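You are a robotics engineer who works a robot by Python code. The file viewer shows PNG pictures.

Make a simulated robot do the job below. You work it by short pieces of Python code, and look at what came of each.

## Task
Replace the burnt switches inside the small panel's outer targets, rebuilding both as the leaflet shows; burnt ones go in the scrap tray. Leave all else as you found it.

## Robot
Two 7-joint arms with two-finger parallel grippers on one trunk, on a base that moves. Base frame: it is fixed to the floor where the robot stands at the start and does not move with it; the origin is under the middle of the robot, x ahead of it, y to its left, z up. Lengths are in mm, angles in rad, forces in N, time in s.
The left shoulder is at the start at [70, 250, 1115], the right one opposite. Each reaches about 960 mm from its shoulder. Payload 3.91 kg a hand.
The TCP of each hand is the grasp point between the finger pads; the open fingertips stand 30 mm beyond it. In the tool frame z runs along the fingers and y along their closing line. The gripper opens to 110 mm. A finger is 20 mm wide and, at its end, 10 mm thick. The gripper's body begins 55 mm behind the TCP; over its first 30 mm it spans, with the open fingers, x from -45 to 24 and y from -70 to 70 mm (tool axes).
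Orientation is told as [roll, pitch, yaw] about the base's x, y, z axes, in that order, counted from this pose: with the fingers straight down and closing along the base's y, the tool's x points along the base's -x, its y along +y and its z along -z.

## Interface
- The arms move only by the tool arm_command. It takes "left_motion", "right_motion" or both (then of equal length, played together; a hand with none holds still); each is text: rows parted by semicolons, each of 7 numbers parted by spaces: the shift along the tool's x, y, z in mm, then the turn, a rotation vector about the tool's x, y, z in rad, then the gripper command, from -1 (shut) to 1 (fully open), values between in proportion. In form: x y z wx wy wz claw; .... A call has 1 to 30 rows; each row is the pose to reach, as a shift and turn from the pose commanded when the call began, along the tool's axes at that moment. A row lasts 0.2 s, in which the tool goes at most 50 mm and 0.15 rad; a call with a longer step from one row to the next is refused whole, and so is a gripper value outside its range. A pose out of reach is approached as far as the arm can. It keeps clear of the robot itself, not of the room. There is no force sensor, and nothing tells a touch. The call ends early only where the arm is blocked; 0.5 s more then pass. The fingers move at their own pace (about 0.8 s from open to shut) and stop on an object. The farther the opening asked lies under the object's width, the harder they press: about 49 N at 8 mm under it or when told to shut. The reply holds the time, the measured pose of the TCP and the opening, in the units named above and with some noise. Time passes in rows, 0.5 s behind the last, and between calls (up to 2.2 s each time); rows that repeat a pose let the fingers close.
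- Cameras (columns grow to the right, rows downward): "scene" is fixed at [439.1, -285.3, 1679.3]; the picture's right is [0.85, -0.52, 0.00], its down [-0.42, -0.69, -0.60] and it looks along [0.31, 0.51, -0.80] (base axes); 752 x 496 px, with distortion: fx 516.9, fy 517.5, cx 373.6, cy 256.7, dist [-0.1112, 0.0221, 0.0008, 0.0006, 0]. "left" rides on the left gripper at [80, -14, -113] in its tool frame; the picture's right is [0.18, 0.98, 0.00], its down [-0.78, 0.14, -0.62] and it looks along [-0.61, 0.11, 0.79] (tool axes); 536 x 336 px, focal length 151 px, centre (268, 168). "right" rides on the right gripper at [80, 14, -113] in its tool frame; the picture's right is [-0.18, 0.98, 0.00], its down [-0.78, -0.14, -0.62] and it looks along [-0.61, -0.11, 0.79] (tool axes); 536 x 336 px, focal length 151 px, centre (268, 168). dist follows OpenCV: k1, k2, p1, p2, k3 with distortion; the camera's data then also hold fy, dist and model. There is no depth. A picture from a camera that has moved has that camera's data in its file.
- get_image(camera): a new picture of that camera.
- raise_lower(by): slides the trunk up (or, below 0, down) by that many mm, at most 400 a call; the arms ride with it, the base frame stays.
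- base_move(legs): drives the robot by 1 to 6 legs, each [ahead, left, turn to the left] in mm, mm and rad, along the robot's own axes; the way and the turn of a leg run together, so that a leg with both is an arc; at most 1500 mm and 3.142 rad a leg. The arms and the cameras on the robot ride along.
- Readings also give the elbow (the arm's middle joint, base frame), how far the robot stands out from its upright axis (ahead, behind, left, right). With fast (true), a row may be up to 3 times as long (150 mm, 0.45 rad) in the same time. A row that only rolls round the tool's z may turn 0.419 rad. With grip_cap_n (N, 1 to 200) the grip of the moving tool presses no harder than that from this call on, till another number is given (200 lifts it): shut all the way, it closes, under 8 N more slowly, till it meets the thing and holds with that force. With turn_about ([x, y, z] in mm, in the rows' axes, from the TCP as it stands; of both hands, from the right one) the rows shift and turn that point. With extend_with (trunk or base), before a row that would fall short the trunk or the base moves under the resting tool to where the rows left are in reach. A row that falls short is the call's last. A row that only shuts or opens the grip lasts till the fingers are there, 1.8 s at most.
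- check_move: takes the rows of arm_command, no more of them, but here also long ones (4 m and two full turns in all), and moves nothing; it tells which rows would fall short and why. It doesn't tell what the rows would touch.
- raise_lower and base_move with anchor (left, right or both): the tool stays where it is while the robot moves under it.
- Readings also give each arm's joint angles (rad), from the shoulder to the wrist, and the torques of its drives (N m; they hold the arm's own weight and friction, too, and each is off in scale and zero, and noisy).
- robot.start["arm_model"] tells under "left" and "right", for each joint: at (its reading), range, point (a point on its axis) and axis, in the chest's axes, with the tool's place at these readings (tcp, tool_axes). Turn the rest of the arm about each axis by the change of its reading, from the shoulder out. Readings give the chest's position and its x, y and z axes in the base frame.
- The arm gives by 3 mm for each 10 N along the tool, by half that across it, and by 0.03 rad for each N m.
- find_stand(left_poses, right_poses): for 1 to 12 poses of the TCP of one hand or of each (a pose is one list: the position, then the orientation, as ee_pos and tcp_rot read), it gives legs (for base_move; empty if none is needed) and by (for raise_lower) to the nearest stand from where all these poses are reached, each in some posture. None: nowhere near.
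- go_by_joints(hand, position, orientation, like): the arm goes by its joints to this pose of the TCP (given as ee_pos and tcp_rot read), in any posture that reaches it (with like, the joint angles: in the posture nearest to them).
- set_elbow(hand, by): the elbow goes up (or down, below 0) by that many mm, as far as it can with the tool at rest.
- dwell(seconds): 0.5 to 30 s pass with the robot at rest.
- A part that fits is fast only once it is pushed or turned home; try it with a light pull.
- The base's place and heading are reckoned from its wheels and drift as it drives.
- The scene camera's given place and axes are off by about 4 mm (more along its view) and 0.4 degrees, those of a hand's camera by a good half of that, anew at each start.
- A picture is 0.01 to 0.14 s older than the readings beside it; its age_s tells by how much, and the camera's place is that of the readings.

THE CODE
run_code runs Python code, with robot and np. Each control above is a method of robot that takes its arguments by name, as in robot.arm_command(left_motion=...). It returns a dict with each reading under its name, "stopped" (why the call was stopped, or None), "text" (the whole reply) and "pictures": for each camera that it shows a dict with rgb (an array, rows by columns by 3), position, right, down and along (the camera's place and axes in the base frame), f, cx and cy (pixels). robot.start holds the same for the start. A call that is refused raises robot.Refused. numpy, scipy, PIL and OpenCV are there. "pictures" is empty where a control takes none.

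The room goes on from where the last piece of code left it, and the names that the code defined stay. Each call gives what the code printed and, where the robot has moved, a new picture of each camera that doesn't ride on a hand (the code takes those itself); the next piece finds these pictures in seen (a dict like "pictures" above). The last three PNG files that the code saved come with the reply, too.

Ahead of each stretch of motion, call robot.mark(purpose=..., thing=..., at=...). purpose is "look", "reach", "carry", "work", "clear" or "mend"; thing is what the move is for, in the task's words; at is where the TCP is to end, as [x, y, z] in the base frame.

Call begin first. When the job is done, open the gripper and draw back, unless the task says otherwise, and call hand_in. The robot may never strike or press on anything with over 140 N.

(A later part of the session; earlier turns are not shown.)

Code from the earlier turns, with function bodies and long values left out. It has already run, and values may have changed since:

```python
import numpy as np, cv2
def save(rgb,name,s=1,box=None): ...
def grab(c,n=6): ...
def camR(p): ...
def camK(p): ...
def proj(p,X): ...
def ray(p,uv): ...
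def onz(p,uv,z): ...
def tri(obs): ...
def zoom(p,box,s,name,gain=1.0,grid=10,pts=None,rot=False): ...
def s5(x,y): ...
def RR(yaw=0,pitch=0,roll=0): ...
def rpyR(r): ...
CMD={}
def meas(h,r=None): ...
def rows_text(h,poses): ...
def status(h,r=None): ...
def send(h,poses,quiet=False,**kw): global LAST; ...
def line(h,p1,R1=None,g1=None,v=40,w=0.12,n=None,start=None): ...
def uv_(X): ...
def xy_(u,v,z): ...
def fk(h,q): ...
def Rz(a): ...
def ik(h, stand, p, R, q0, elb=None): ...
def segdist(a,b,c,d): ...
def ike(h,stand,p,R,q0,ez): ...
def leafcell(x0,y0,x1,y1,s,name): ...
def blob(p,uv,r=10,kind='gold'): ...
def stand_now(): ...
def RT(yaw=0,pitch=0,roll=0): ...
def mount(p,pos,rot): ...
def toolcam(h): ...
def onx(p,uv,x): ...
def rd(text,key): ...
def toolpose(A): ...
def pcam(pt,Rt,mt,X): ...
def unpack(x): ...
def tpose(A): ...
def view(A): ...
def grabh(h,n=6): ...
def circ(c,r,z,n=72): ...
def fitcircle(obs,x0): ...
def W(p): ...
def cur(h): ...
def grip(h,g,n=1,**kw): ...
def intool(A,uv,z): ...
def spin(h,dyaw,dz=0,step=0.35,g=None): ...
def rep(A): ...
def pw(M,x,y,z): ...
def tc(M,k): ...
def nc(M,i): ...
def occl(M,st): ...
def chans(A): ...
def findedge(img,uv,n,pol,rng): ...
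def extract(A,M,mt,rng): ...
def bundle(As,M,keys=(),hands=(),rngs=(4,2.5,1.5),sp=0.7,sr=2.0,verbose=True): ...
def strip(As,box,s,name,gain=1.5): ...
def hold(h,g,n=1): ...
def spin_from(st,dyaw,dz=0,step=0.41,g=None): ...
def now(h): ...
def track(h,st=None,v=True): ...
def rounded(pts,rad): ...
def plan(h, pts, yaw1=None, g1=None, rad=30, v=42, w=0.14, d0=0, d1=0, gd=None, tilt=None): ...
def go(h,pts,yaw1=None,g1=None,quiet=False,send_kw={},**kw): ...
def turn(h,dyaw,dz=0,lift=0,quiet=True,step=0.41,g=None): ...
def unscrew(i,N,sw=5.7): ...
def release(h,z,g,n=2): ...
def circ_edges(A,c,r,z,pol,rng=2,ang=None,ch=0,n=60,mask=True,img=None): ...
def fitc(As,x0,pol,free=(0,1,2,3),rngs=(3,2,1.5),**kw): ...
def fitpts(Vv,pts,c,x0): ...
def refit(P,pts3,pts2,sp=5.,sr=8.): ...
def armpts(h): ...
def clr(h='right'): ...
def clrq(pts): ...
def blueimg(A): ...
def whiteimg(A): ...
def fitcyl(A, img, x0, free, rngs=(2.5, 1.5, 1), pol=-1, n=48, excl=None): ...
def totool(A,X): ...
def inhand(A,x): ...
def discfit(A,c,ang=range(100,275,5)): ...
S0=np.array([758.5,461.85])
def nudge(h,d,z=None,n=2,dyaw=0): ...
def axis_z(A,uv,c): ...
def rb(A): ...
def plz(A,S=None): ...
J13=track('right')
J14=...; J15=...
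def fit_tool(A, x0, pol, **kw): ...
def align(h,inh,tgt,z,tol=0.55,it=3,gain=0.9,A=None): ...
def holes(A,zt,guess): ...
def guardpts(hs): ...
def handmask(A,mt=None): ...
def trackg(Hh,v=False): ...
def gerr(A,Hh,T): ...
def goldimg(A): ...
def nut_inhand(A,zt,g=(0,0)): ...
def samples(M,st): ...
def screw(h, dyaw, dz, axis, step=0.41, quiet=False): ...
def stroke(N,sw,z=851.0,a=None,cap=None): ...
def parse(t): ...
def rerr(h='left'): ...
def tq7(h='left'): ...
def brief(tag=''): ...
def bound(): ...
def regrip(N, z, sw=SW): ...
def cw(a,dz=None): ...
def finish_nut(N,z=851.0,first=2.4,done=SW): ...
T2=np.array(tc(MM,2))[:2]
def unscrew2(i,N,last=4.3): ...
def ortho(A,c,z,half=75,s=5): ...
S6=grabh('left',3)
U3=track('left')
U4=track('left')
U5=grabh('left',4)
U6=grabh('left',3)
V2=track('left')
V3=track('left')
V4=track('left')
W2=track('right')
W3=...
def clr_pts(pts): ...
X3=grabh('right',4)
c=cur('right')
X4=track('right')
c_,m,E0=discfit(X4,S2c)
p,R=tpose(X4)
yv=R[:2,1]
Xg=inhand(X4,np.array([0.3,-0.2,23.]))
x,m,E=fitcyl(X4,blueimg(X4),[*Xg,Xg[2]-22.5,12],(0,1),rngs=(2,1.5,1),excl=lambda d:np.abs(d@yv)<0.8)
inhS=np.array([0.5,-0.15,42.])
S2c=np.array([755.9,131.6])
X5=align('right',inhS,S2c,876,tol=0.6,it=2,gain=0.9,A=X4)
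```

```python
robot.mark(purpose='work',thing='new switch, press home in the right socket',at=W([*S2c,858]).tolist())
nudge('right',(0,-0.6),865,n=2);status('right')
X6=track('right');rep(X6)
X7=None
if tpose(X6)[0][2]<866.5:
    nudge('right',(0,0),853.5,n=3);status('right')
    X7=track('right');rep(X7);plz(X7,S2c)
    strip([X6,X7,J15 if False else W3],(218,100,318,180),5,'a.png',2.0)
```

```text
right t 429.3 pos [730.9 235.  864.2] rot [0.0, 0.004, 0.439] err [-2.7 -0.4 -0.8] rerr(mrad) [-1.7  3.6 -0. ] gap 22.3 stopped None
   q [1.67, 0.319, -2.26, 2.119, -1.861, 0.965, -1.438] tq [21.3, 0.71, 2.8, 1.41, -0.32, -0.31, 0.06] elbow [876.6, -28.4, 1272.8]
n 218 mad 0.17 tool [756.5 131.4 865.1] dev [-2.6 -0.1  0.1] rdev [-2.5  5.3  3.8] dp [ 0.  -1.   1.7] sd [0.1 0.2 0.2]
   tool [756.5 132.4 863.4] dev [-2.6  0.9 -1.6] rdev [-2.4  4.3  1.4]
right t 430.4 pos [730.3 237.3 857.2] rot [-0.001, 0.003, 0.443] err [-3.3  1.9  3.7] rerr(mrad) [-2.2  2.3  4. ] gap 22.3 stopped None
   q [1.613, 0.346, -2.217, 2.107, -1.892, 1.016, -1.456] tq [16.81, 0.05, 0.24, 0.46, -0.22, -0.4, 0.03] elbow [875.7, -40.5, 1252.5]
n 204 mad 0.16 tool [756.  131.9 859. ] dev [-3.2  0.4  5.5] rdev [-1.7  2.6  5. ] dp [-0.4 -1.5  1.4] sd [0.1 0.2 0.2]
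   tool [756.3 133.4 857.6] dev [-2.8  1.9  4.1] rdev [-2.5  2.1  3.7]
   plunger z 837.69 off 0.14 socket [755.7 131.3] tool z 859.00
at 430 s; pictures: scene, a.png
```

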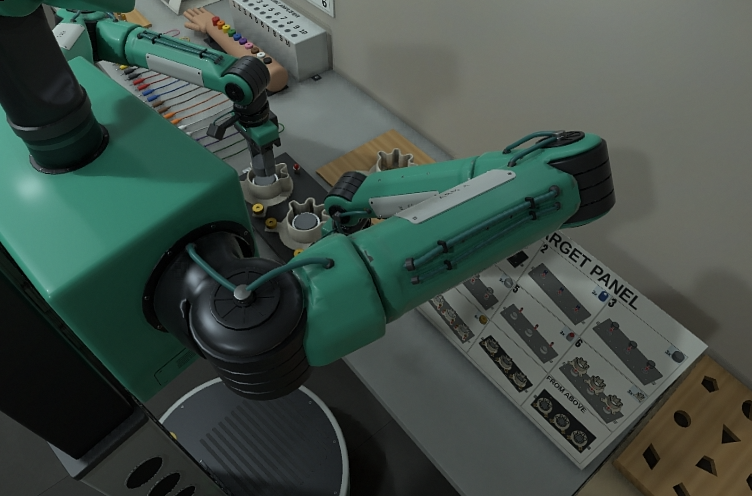

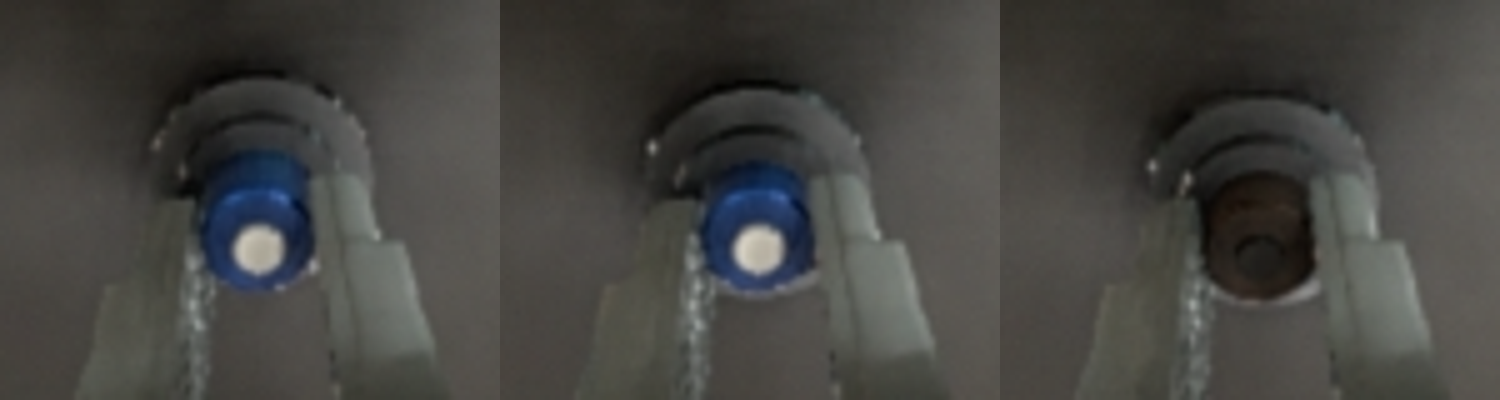

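```python
for nm in ['J9','J10','J11','J12','J13','J14','J15']:
    A=globals()[nm]
    try: print(nm,A['gap'],end=' ');plz(A,S0)
    except Exception as e: print('x',e)
for nm in ['W2','W3','G3','G4']:
    A=globals()[nm];S=S2c if nm[0]=='W' else S0
    c_=discfit(A,S)[0]
    x2,m,Es=fitc([A],[*S,835,12],1,free=(0,1),ang=range(-50,51,10),rngs=(2,1.5,1),mask=False)
    print(nm,c_,x2,m)
strip([J13,J14,X7],(218,100,318,180),5,'a.png',2.0)
```

```text
J9 22.5    plunger z 838.04 off 1.02 socket [759.  461.9] tool z 862.79
J10 22.5    plunger z 837.58 off 0.80 socket [759. 462.] tool z 862.16
J11 22.4    plunger z 841.02 off 0.52 socket [759.  461.9] tool z 864.39
J12 22.4    plunger z 841.81 off 0.40 socket [759.  461.8] tool z 876.53
J13 22.4    plunger z 836.54 off 0.22 socket [759.  461.8] tool z 862.49
J14 22.5    plunger z 836.37 off 0.54 socket [759.1 461.7] tool z 862.25
J15 22.4    plunger z 836.40 off 0.57 socket [759.  461.8] tool z 862.42
W2 [756.  131.2] [755.6 131.  835.   12. ] 0.15111164497827367
W3 [756.  131.5] [755.8 130.4 835.   12. ] 0.09223426375720045
G3 [759.  461.9] [758.9 461.8 835.   12. ] 0.09724974829373068
G4 [759.  461.9] [758.9 461.1 835.   12. ] 0.022468075235741125
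at 430 s; pictures: a.png
```

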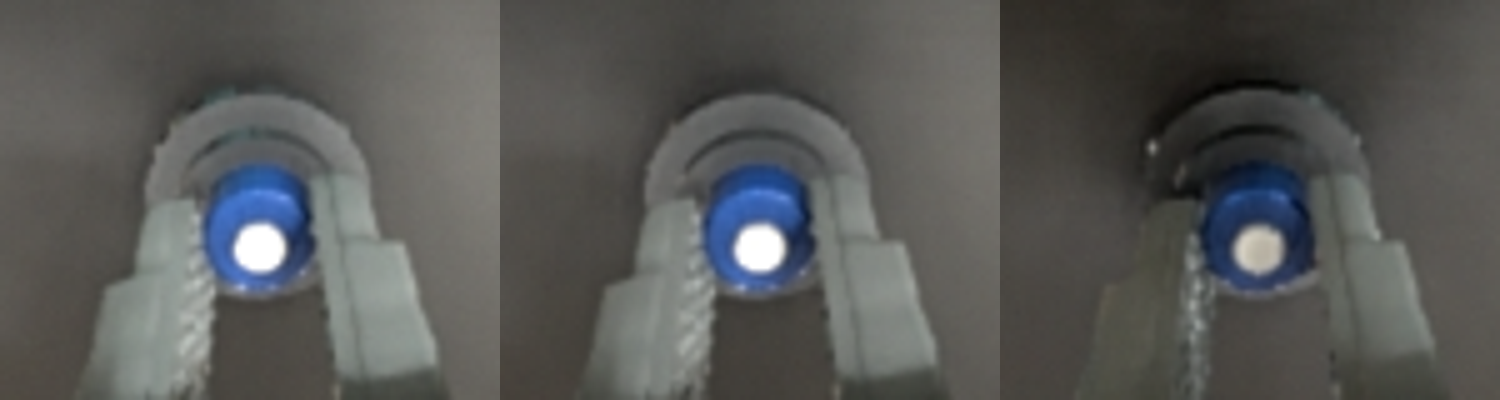

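```python
nudge('right',(0,-0.5),850.5,n=1);status('right')
X8=track('right');rep(X8);plz(X8,S2c)
strip([X7,X8],(218,100,318,180),6,'a.png',2.0)
```

```text
right t 430.8 pos [730.4 237.2 857.2] rot [0.0, 0.003, 0.443] err [-3.3  2.3  6.7] rerr(mrad) [-1.3  2.7  4. ] gap 22.3 stopped None
   q [1.611, 0.347, -2.217, 2.105, -1.89, 1.014, -1.461] tq [14.37, 0.15, -1.64, -0.86, -0.38, -0.08, 0.05] elbow [873.6, -40.0, 1248.4]
n 207 mad 0.16 tool [756.  131.7 858.8] dev [-3.2  0.7  8.3] rdev [0.4 3.4 5.4] dp [-0.9 -1.1  0.7] sd [0.1 0.2 0.2]
   tool [756.8 132.8 858.1] dev [-2.3  1.8  7.6] rdev [-0.6  3.   4.2]
   plunger z 837.48 off 0.15 socket [755.6 131.1] tool z 858.77
at 431 s; pictures: scene, a.png
```

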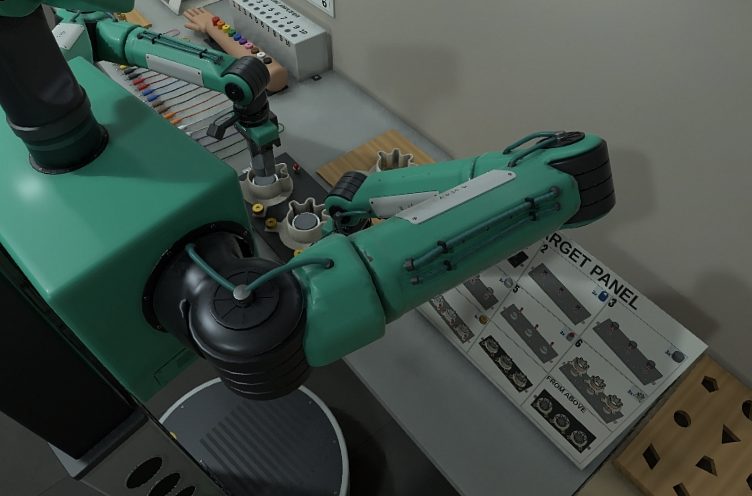

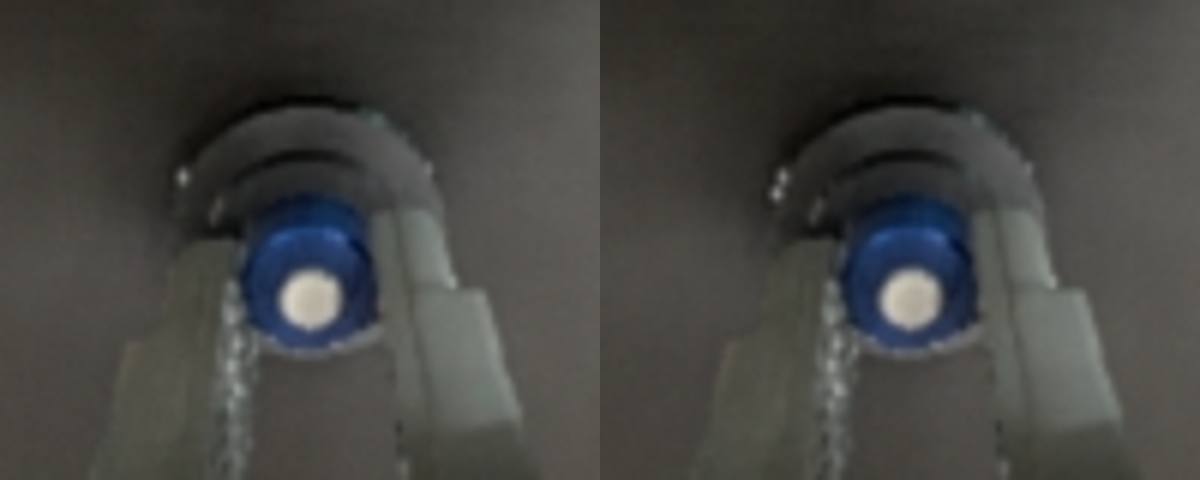

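```python
robot.mark(purpose='clear',thing='new switch in the right socket',at=W([760,-230,1030]).tolist())
release('right',858.5,38)
X9=track('right');rep(X9);plz(X9,S2c)
c=cur('right')
go('right',[(c[0],c[1],960),(760,60,1030),(760,-230,1030)],rad=45);clr()
strip([X8,X9,W2],(218,100,318,180),5,'a.png',2.0)
```

```text
n 196 mad 0.15 tool [755.5 129.8 859.2] dev [-3.6 -1.2  0.7] rdev [-2.2  4.6 -3.3] dp [-0.  -0.9  0.5] sd [0.1 0.2 0.2]
   tool [755.6 130.7 858.7] dev [-3.6 -0.4  0.2] rdev [-1.1  3.8 -3.7]
   plunger z 838.34 off 0.35 socket [756.  131.1] tool z 859.23
right t 435.5 pos [ 779.9 -123.8 1030.4] rot [0.003, 0.003, 0.436] err [-4.6 -1.3  0.4] rerr(mrad) [ 1.4  4.  -3. ] gap 38.5 stopped None
   q [2.08, 1.716, -2.143, 2.4, -1.667, 1.58, -2.585] tq [7.03, -6.38, 3.7, 0.62, -0.22, -0.12, 0.06] elbow [558.0, -423.0, 1218.6]
   forearm-leaflet 260.0 elbow [ 494.5 -498.9 1219.9] wrist [ 753.2 -233.5 1221.2] fk tcp [ 752.7 -233.3 1031.2] slope -0.0
at 436 s; pictures: scene, a.png
```

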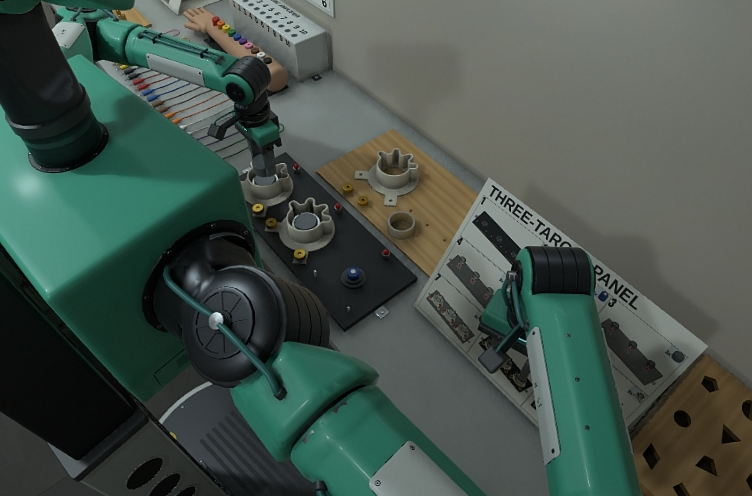

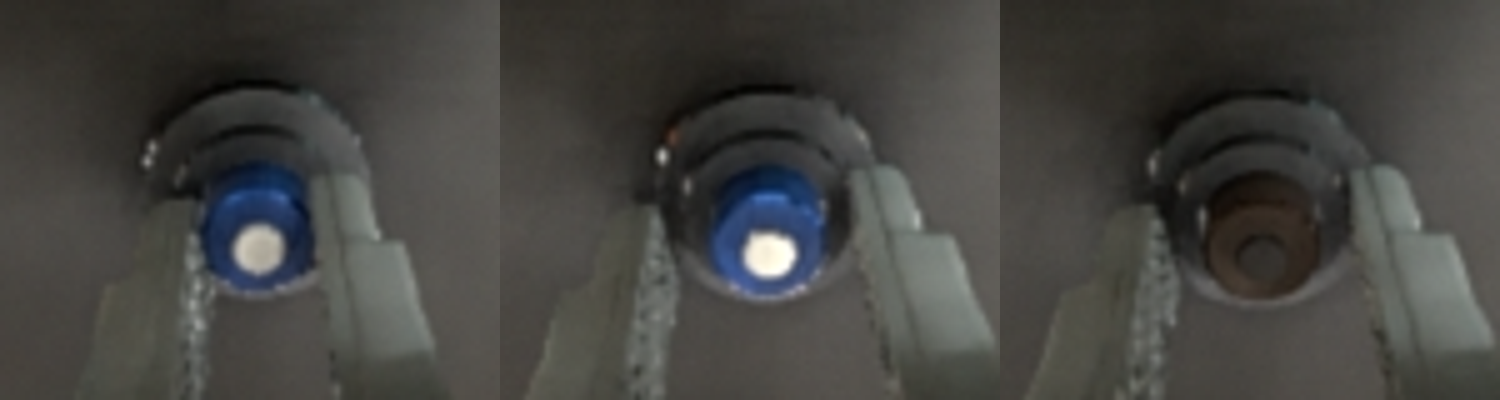

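```python
robot.mark(purpose='carry',thing='grey cap, onto the right target',at=W([*T2,858]).tolist())
go('left',[(753,132.3,935),(753,132.3,886)],rad=25)
Y1=track('left');rep(Y1)
for A in (V3,V4,Y1):
    f,m,E=fit_tool(A,[0,0,14,24.7],-1);print(f,m,inhand(A,f[:3]))
inhC=f[:3]
strip([V4,Y1],(198,70,338,200),5,'a.png',1.5)
```

```text
left t 438.9 pos [728.3 236.2 885.2] rot [0.004, 0.0, 0.132] err [ 0.9  0.8 -0.8] rerr(mrad) [4.  0.5 1. ] gap 48.8 stopped None
   q [1.112, 0.188, -1.609, 1.918, 1.103, -1.611, 1.576] tq [22.55, -0.08, 7.4, 6.84, -0.07, 0.17, 0.0] elbow [660.7, 603.2, 1069.6]
n 238 mad 0.47 tool [754.2 132.  885.3] dev [ 1.2 -0.3 -0.7] rdev [3.2 1.6 2.9] dp [ 0.8 -1.  -0.2] sd [0.2 0.2 0.2]
   tool [753.5 133.  885.5] dev [ 0.5  0.7 -0.5] rdev [3.6 1.3 1.4]
[ 0.1  0.3 14.  25. ] 0.1642636427173585 [753.7 130.1 844.5]
[-0.   0.4 14.  24.9] 0.16114732952069488 [753.8 131.6 850.5]
[-0.1  0.6 14.  24.8] 0.18568346723571594 [754.3 132.6 871.3]
at 439 s; pictures: scene, a.png
```

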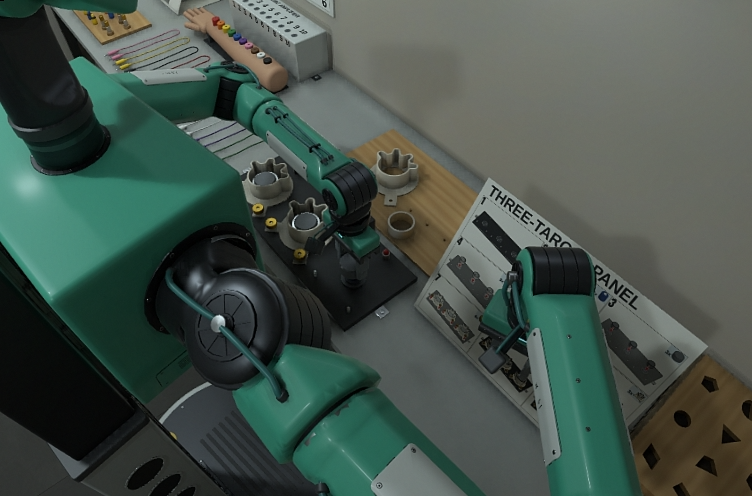

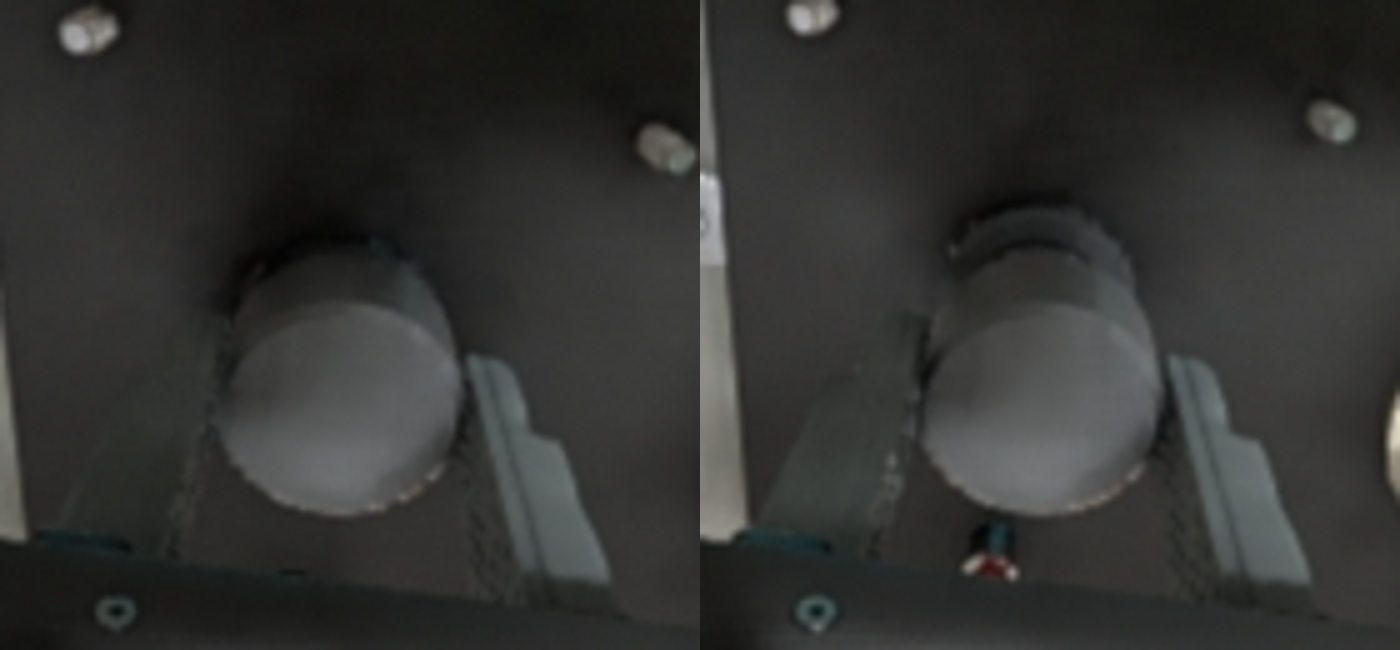

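```python
inhC=np.array([0,0.45,14.]);TC=np.array([754.1,131.1])
nudge('left',(0,-1.1),872,n=2)
Y2=align('left',inhC,TC,872,tol=0.9,it=2,gain=0.7);rep(Y2)
robot.mark(purpose='work',thing='grey cap, press home on the right target',at=W([*T2,857]).tolist())
nudge('left',(0,0),862,n=2);status('left')
Y3=track('left');print(inhand(Y3,inhC))
if tpose(Y3)[0][2]<864.5:
    nudge('left',(0,0),852.5,n=2);status('left')
    Y4=track('left');rep(Y4);print(inhand(Y4,inhC),fit_tool(Y4,[0,0,14,24.7],-1)[:2])
    strip([V3,Y4],(198,70,338,200),5,'a.png',1.5)
```

```text
off [-0.1  0.8] z 858.3
   tool [752.6 131.7 872.3] dev [-0.4  0.5  0.3] rdev [3.3 1.6 1.6]
left t 440.4 pos [726.3 235.5 863.6] rot [0.004, -0.002, 0.132] err [-1.3  1.2  1.6] rerr(mrad) [ 4.2 -1.5  1. ] gap 48.8 stopped None
   q [1.084, 0.187, -1.634, 1.892, 1.065, -1.583, 1.564] tq [21.37, 0.04, 5.98, 6.83, 0.01, 0.11, 0.01] elbow [657.8, 599.5, 1058.9]
n 203 mad 0.26 tool [753.2 130.5 864. ] dev [ 0.2 -0.7  2. ] rdev [ 0.4 -0.3  0.6] dp [ 1.4 -1.2  0.3] sd [0.2 0.2 0.2]
[753.2 131.  850. ]
left t 441.0 pos [728.3 235.6 857.3] rot [0.004, 0.002, 0.132] err [0.7 1.3 4.8] rerr(mrad) [3.7 2.5 1. ] gap 49.1 stopped None
   q [1.077, 0.185, -1.639, 1.88, 1.059, -1.574, 1.555] tq [15.71, 0.66, 2.92, 5.24, 0.7, 0.4, 0.09] elbow [656.6, 599.5, 1057.6]
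n 192 mad 0.43 tool [754.4 130.7 858. ] dev [ 1.4 -0.5  5.4] rdev [2.8 3.  3.4] dp [ 1.  -1.6  0.8] sd [0.1 0.1 0.2]
   tool [753.4 132.4 857.2] dev [0.4 1.2 4.7] rdev [3.6 3.3 1.6]
[754.3 131.2 843.9] (array([-0. ,  0.4, 14. , 25. ]), np.float64(0.11766875114535225))
at 441 s; pictures: scene, a.png
```

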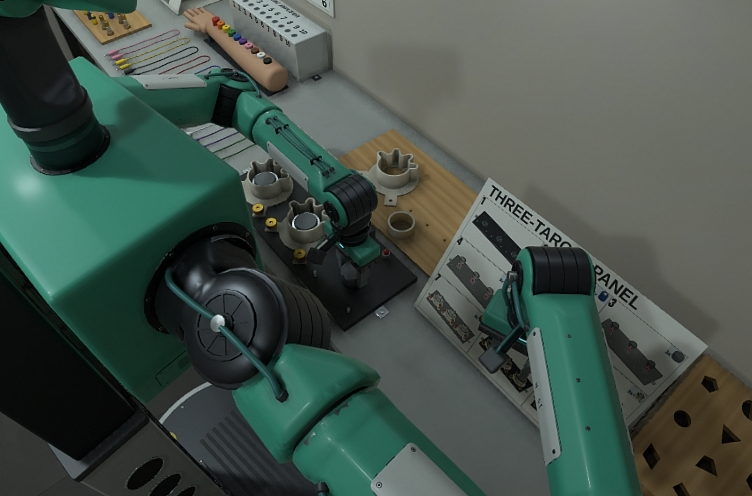

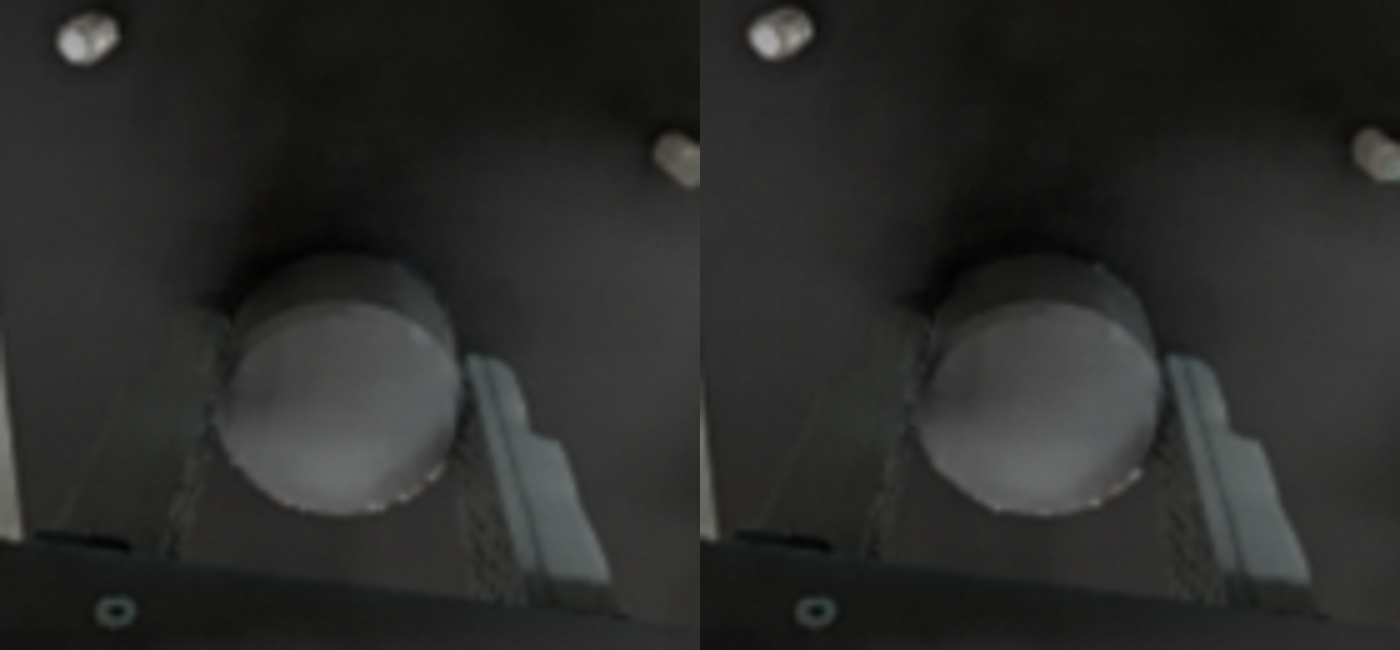

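```python
robot.mark(purpose='clear',thing='grey cap on the right target',at=W([*T2,900]).tolist())
release('left',857.5,66)
Y5=track('left')
x,m,Es=fitc([Y5],[*T2,844.5,24.7],-1,free=(0,1,3),mask=False);print('cap',x,m)
x,m,Es=fitc([V2],[*T2,844.5,24.7],-1,free=(0,1,3),mask=False);print('cap before',x,m)
PKR=np.array([918.,172.4])
robot.mark(purpose='reach',thing='chrome ring on the board',at=W([*PKR,847]).tolist())
c=cur('left')
go('left',[(c[0],c[1],905),(*PKR,905),(*PKR,872)],g1=74,gd=(40,150),rad=18)
Y6=grabh('left',4);rep(Y6)
strip([U6,Y6],(198,70,338,200),5,'a.png',1.1)
```

```text
n 166 mad 0.24 tool [753.  130.6 857.2] dev [ 0.  -0.6 -0.3] rdev [1.1 2.6 0.3] dp [ 0.4 -1.6  0.4] sd [0.1 0.2 0.2]
cap [754.5 131.  844.5  24.9] 0.15811938630436906
cap before [754.3 130.9 844.5  24.8] 0.1313506444669379
left t 444.2 pos [882.4 299.3 872. ] rot [-0.002, 0.001, 0.135] err [-2.9  1.4  0. ] rerr(mrad) [-2.1  0.7  4. ] gap 73.8 stopped None
   q [1.18, 0.188, -1.536, 1.491, 1.19, -1.497, 1.155] tq [28.54, -0.06, 7.75, 5.52, -0.13, 0.1, 0.06] elbow [671.2, 606.1, 1095.1]
   tool [915.6 174.1 871.9] dev [-2.4  1.7 -0.1] rdev [-1.8  1.   2.8]
at 444 s; pictures: scene, a.png
```

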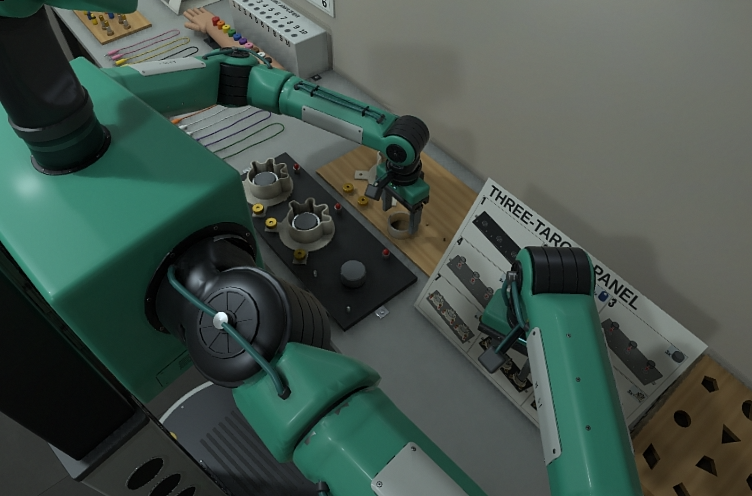

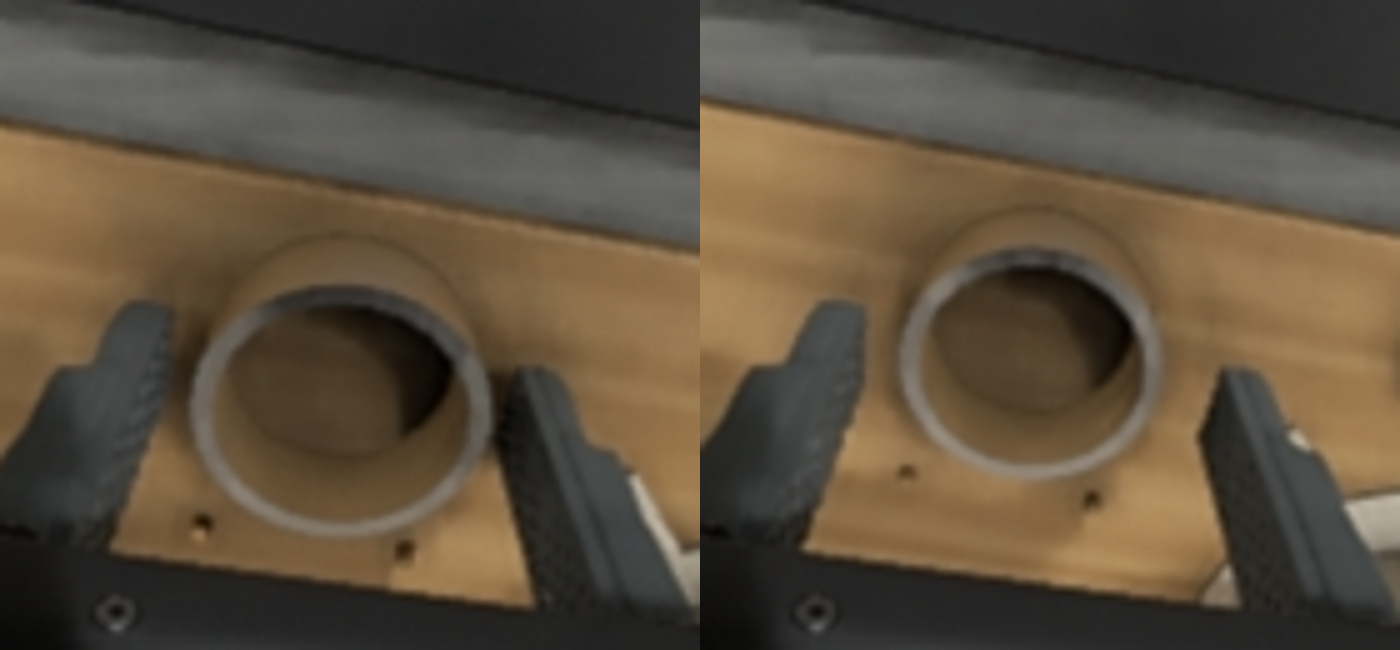

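```python
nudge('left',(1.7,-1.2),847,n=3)
Y7=grabh('left',4);rep(Y7)
e=np.array([917.9,172.5])-tpose(Y7)[0][:2];print(e)
c=cur('left');R=CMD['left']['R'];p1=W([c[0]+0.5*e[0],c[1]+0.5*e[1],c[2]])
send('left',[(p1,R,66),(p1,R,0),(p1,R,0)])
Y8=grabh('left',4);rep(Y8)
strip([U5,Y8],(198,70,338,200),5,'a.png',1.1)
```

```text
tool [916.9 172.7 848.1] dev [-2.8  1.5  1.1] rdev [-1.7  0.1  3.8]
[ 1.  -0.2]
left t 446.7 pos [885.4 298.  849. ] rot [-0.001, 0.004, 0.133] err [-2.2  1.   2. ] rerr(mrad) [-1.5  3.8  2. ] gap 57.6 stopped None
   q [1.15, 0.171, -1.55, 1.443, 1.166, -1.47, 1.134] tq [28.21, -0.13, 7.45, 5.41, -0.01, 0.08, -0.04] elbow [665.7, 598.7, 1085.9]
   tool [917.8 172.2 848.4] dev [-2.4  1.1  1.4] rdev [-0.8  3.4  2.3]
at 447 s; pictures: scene, a.png
```

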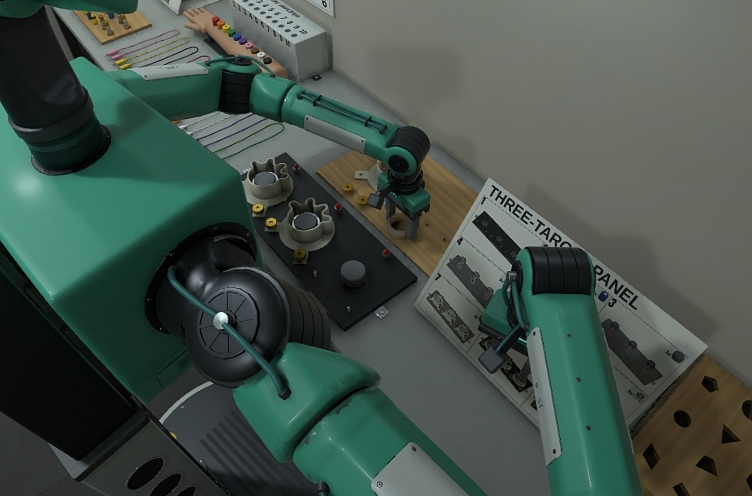

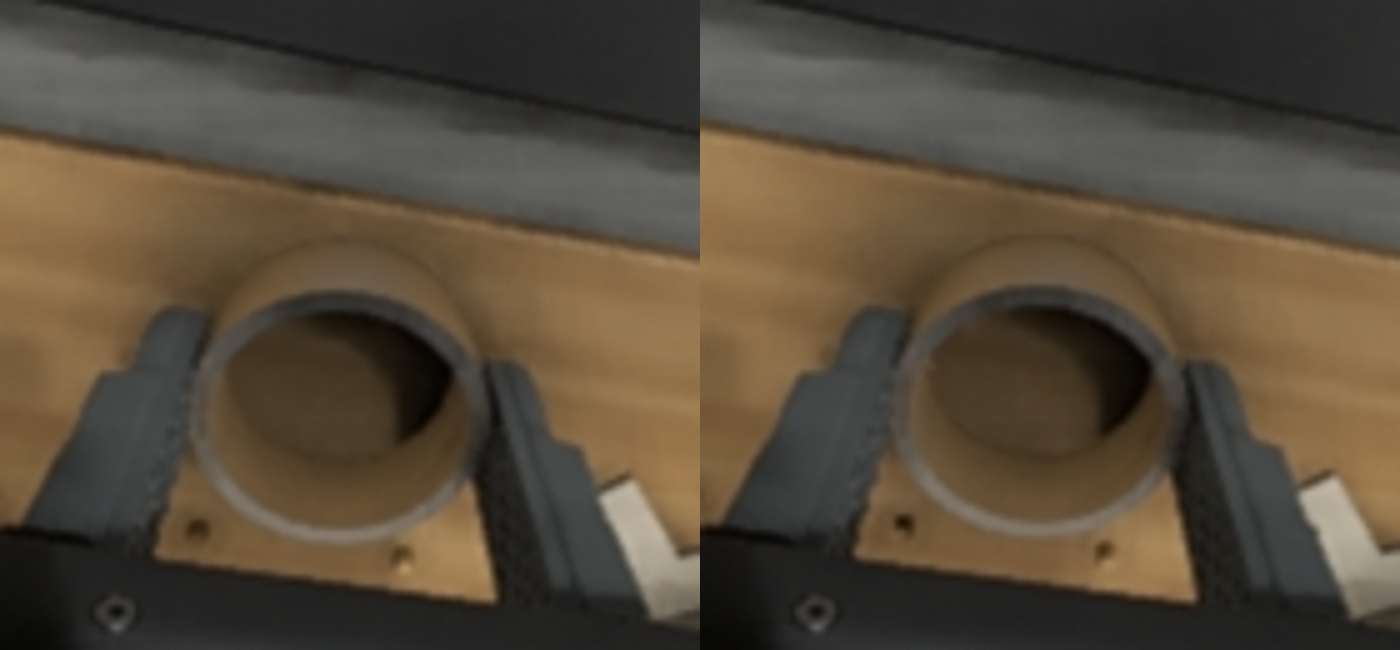

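```python
robot.mark(purpose='carry',thing='chrome ring, over the cap of the right target',at=W([*T2,852]).tolist())
c=cur('left')
go('left',[(c[0],c[1],915),(753.3,132.0,915),(753.3,132.0,889)],rad=16)
Z1=track('left');rep(Z1)
for A,zt in ((U3,10.9),(U4,10.9),(Z1,12.5)):
    f,m,E=fit_tool(A,[0,0,zt,29.6],-1);print(f,m,inhand(A,f[:3]))
zoom(Z1,(198,70,338,200),6,'a.png',1.5,grid=0,pts=E)
```

```text
left t 448.7 pos [726.3 234.5 888.8] rot [0.001, 0.002, 0.135] err [-1.4 -0.6 -0.2] rerr(mrad) [0.7 2.1 4. ] gap 57.6 stopped None
   q [1.115, 0.185, -1.604, 1.925, 1.11, -1.616, 1.583] tq [23.35, -0.29, 7.53, 6.98, -0.14, 0.22, -0.01] elbow [660.4, 600.1, 1070.9]
n 244 mad 0.58 tool [752.2 130.4 890.4] dev [-1.1 -1.6  1.4] rdev [0.6 4.2 4.8] dp [ 0.6 -1.1  1.2] sd [0.2 0.2 0.2]
   tool [751.6 131.5 889.1] dev [-1.7 -0.5  0.1] rdev [0.4 3.  4.1]
[-1.1  0.2 10.9 29.7] 0.09918435133971926 [755.7 131.4 839.5]
[-1.   0.2 10.9 29.7] 0.09797649663262753 [756.  131.3 845.4]
[-0.7  0.1 12.5 29.6] 0.08931135954515668 [752.8 130.5 877.9]
at 449 s; pictures: scene, a.png
```

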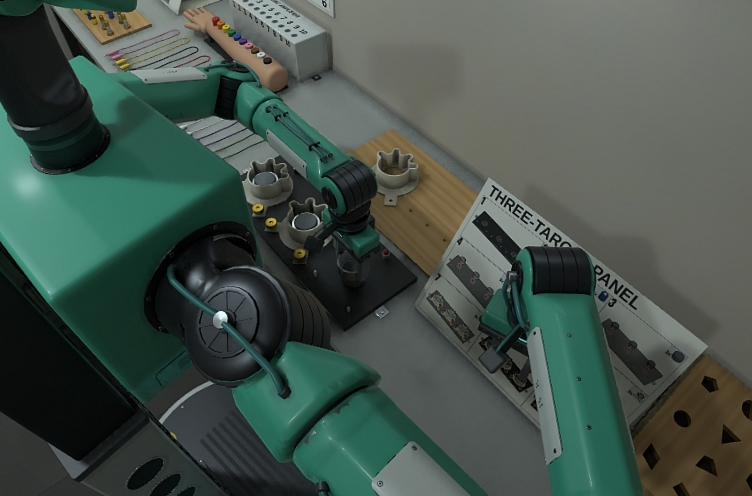

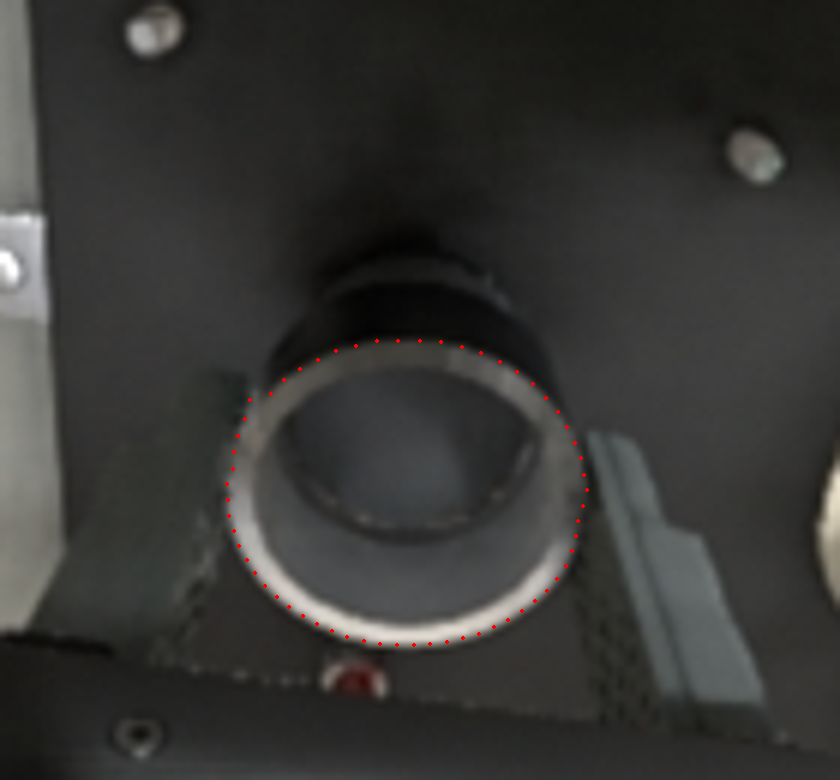

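```python
inhR=f[:3].copy();TR=np.array([755.4,131.2])
Z2=align('left',inhR,TR,887.5,tol=0.7,it=3,gain=0.7,A=Z1);rep(Z2)
robot.mark(purpose='work',thing='chrome ring, slide over the cap and press home',at=W([*T2,851]).tolist())
nudge('left',(0,0),878,n=2);status('left')
Z3=track('left');print(inhand(Z3,inhR),fit_tool(Z3,[*inhR,29.6],-1)[:2])
strip([Z2,Z3],(198,70,338,200),5,'a.png',1.5)
```

```text
off [2.6 0.7] z 877.9
   off [0.1 0.6] z 876.6
   tool [754.7 131.5 888.9] dev [-0.5 -1.   1.4] rdev [1.8 2.8 2.2]
left t 450.3 pos [729.7 234.4 880. ] rot [0.004, 0.002, 0.133] err [ 0.2 -1.4  2. ] rerr(mrad) [3.7 2.5 2. ] gap 57.6 stopped None
   q [1.103, 0.188, -1.614, 1.902, 1.094, -1.599, 1.566] tq [22.53, 0.24, 7.33, 6.9, -0.09, 0.17, -0.02] elbow [657.4, 600.4, 1068.2]
n 224 mad 0.51 tool [755.8 131.1 879.3] dev [ 0.7 -1.4  1.3] rdev [0.9 4.3 3.2] dp [ 0.7 -0.9 -0.1] sd [0.2 0.2 0.2]
[756.4 131.3 866.8] (array([-0.7,  0.1, 12.5, 29.6]), np.float64(0.09829728925115688))
at 450 s; pictures: scene, a.png
```

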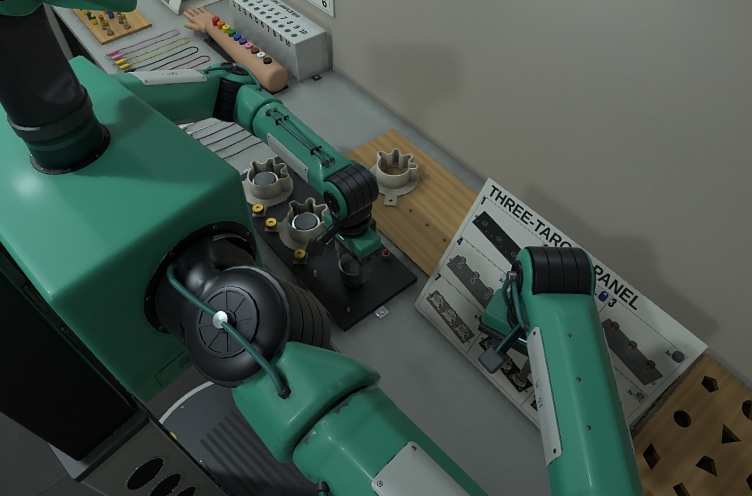

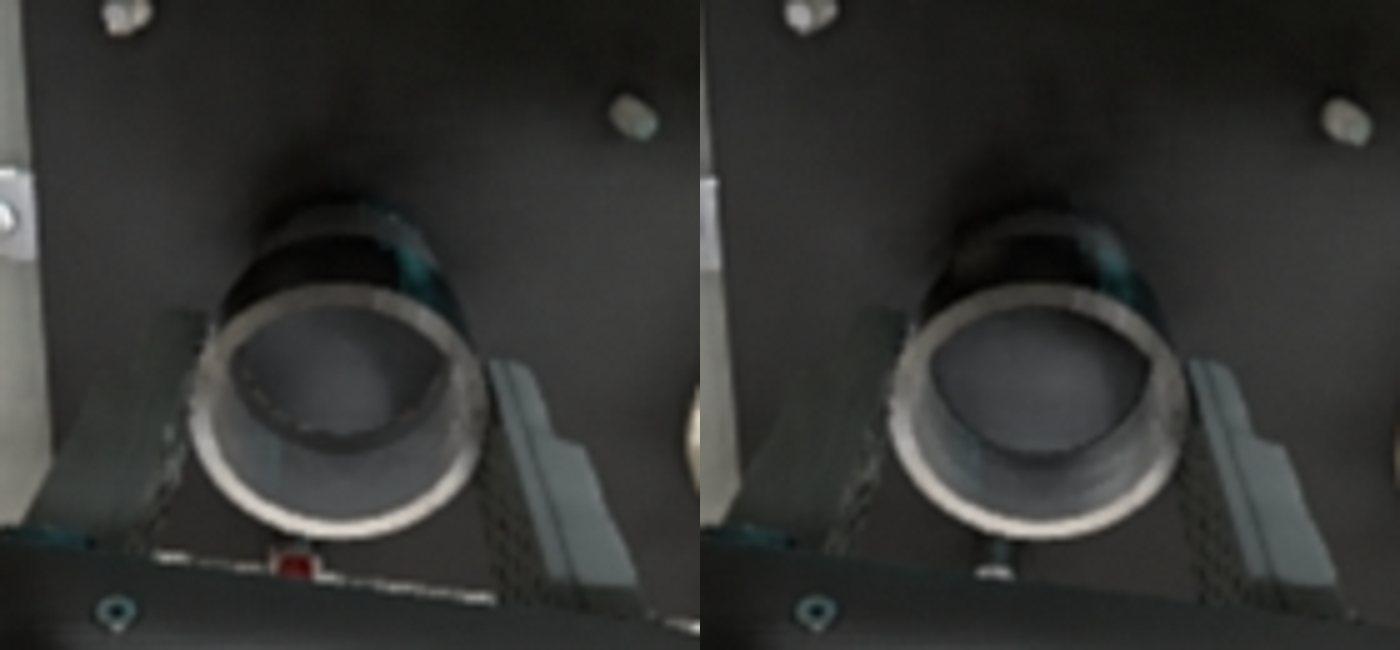

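```python
nudge('left',(-0.5,0),857,n=3);status('left')
Z4=track('left');print(inhand(Z4,inhR))
if tpose(Z4)[0][2]<860:
    nudge('left',(0,0),846.5,n=2);status('left')
    Z5=track('left');rep(Z5);print(inhand(Z5,inhR),fit_tool(Z5,[*inhR,29.6],-1)[:2])
    strip([U3,Z5],(198,70,338,200),5,'a.png',1.5)
```

```text
left t 451.2 pos [729.6 236.9 858.1] rot [0.004, 0.002, 0.133] err [0.6 1.2 1.1] rerr(mrad) [3.7 2.5 2. ] gap 57.6 stopped None
   q [1.087, 0.188, -1.649, 1.878, 1.068, -1.56, 1.557] tq [23.2, -0.06, 7.22, 7.28, -0.16, 0.19, 0.02] elbow [655.5, 599.8, 1061.6]
n 178 mad 0.24 tool [755.4 131.8 858. ] dev [ 0.7 -0.6  1. ] rdev [-1.1  3.6  1.8] dp [-0.1 -1.3  0. ] sd [0.1 0.2 0.2]
[756.  132.  845.5]
left t 451.9 pos [728.7 236.9 852.5] rot [-0.001, 0.004, 0.134] err [-0.3  1.2  6. ] rerr(mrad) [-1.5  3.8  3. ] gap 57.6 stopped None
   q [1.079, 0.19, -1.655, 1.868, 1.059, -1.552, 1.55] tq [17.42, 1.37, 3.86, 4.13, 0.0, 0.4, -0.05] elbow [651.2, 601.6, 1060.0]
n 166 mad 0.26 tool [755.5 131.8 852.2] dev [ 0.8 -0.6  5.7] rdev [-2.5  3.8  1.8] dp [ 0.9 -1.4  0.3] sd [0.1 0.2 0.2]
   tool [754.5 133.2 851.9] dev [-0.1  0.7  5.4] rdev [-0.4  2.8  2.5]
[756.1 131.9 839.7] (array([-0.6,  0.1, 12.5, 29.6]), np.float64(0.09891974276760784))
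at 452 s; pictures: scene, a.png
```

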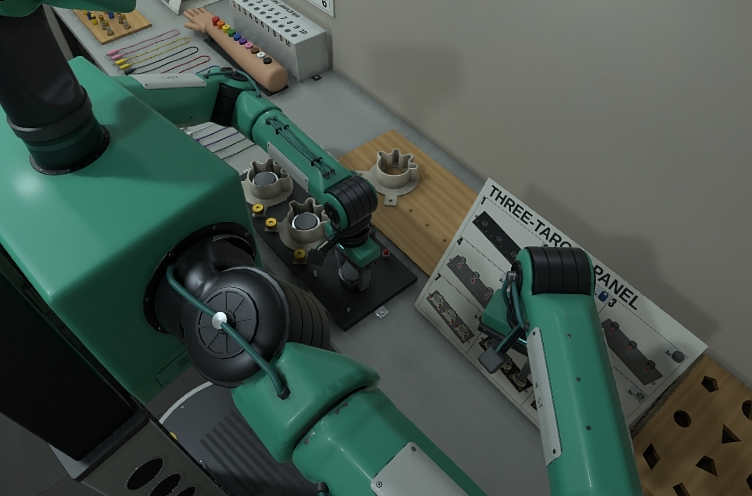

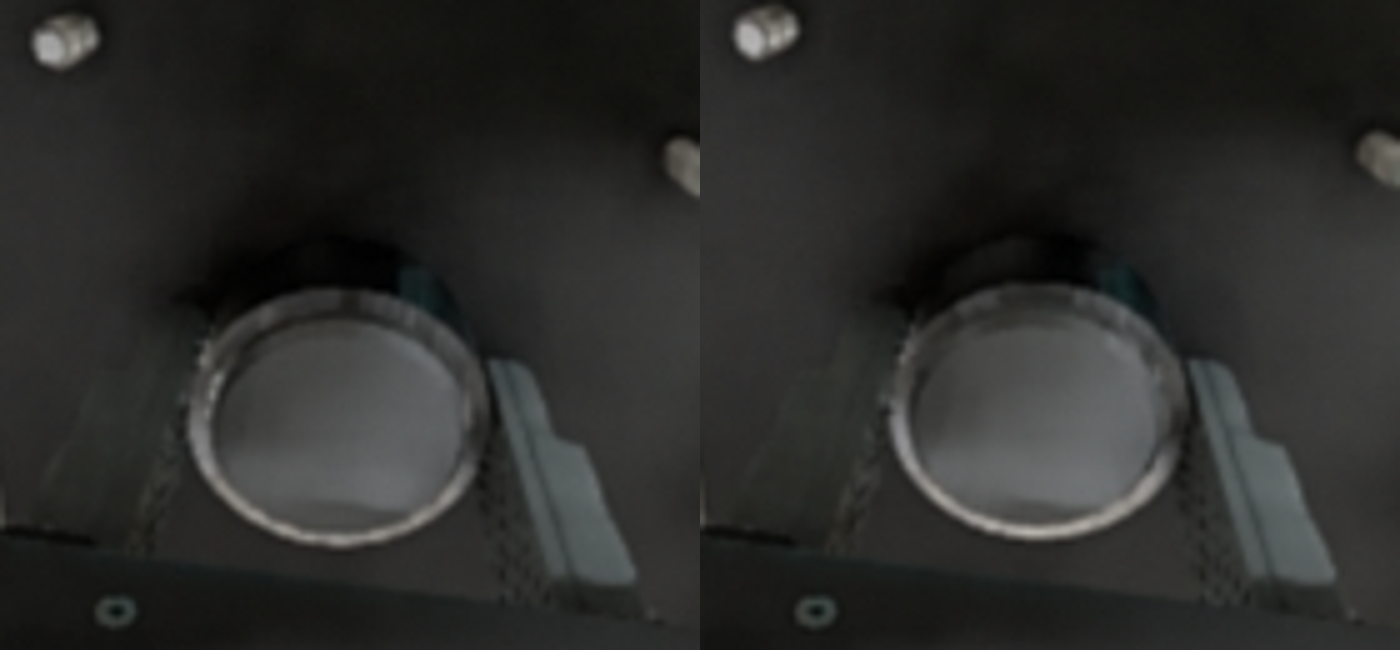

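```python
robot.mark(purpose='clear',thing='chrome ring on the right target',at=W([*T2,920]).tolist())
release('left',851.0,72)
Z6=track('left')
GP=np.array([1011.5,310.9])
robot.mark(purpose='reach',thing='guard on the board',at=W([*GP,854.5]).tolist())
c=cur('left')
go('left',[(c[0],c[1],925),(*GP,925),(*GP,897)],g1=110,gd=(50,280),rad=22)
Z7=grabh('left',4);rep(Z7)
h6=holes(S6,41.5,[(205,71.5),(325,96)]);print(h6,[inhand(S6,h[:3]) for h in h6])
HW=np.array([inhand(S6,h[:3]) for h in h6])
uv=proj(view(Z7),HW)
zt=totool(Z7,HW[0])[2];h7=holes(Z7,zt,uv);print(h7,[inhand(Z7,h[:3]) for h in h7])
zoom(Z7,(168,40,368,220),5,'a.png',1.1,grid=0,pts=uv)
```

```text
n 158 mad 0.31 tool [755.1 132.6 851.5] dev [0.4 0.1 0.5] rdev [-2.2  5.5  2.1] dp [ 0.4 -1.2  0.5] sd [0.1 0.2 0.2]
left t 455.5 pos [958.6 446.2 897.4] rot [0.005, 0.003, 0.13] err [-0.1 -1.8  0.4] rerr(mrad) [ 4.6  3.6 -1. ] gap 110.1 stopped None
   q [1.251, 0.33, -1.47, 1.281, 1.281, -1.482, 0.794] tq [31.75, 2.26, 7.41, 4.55, -0.14, 0.26, 0.1] elbow [653.7, 658.5, 1127.1]
   tool [1011.6  309.3  897.3] dev [ 0.1 -1.6  0.3] rdev [ 4.2  2.8 -1.1]
[[ 56.2 -63.1  41.5   3.7]
 [ 56.4  45.9  41.5   3.6]] [array([954.6, 248.7, 813.1]), array([955.3, 357.7, 813.5])]
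[[ 56.1 -61.7  84.    3.6]
 [ 56.2  47.7  84.    3.5]] [array([954.7, 248.5, 813.1]), array([955.7, 357.9, 813.6])]
at 455 s; pictures: scene, a.png
```

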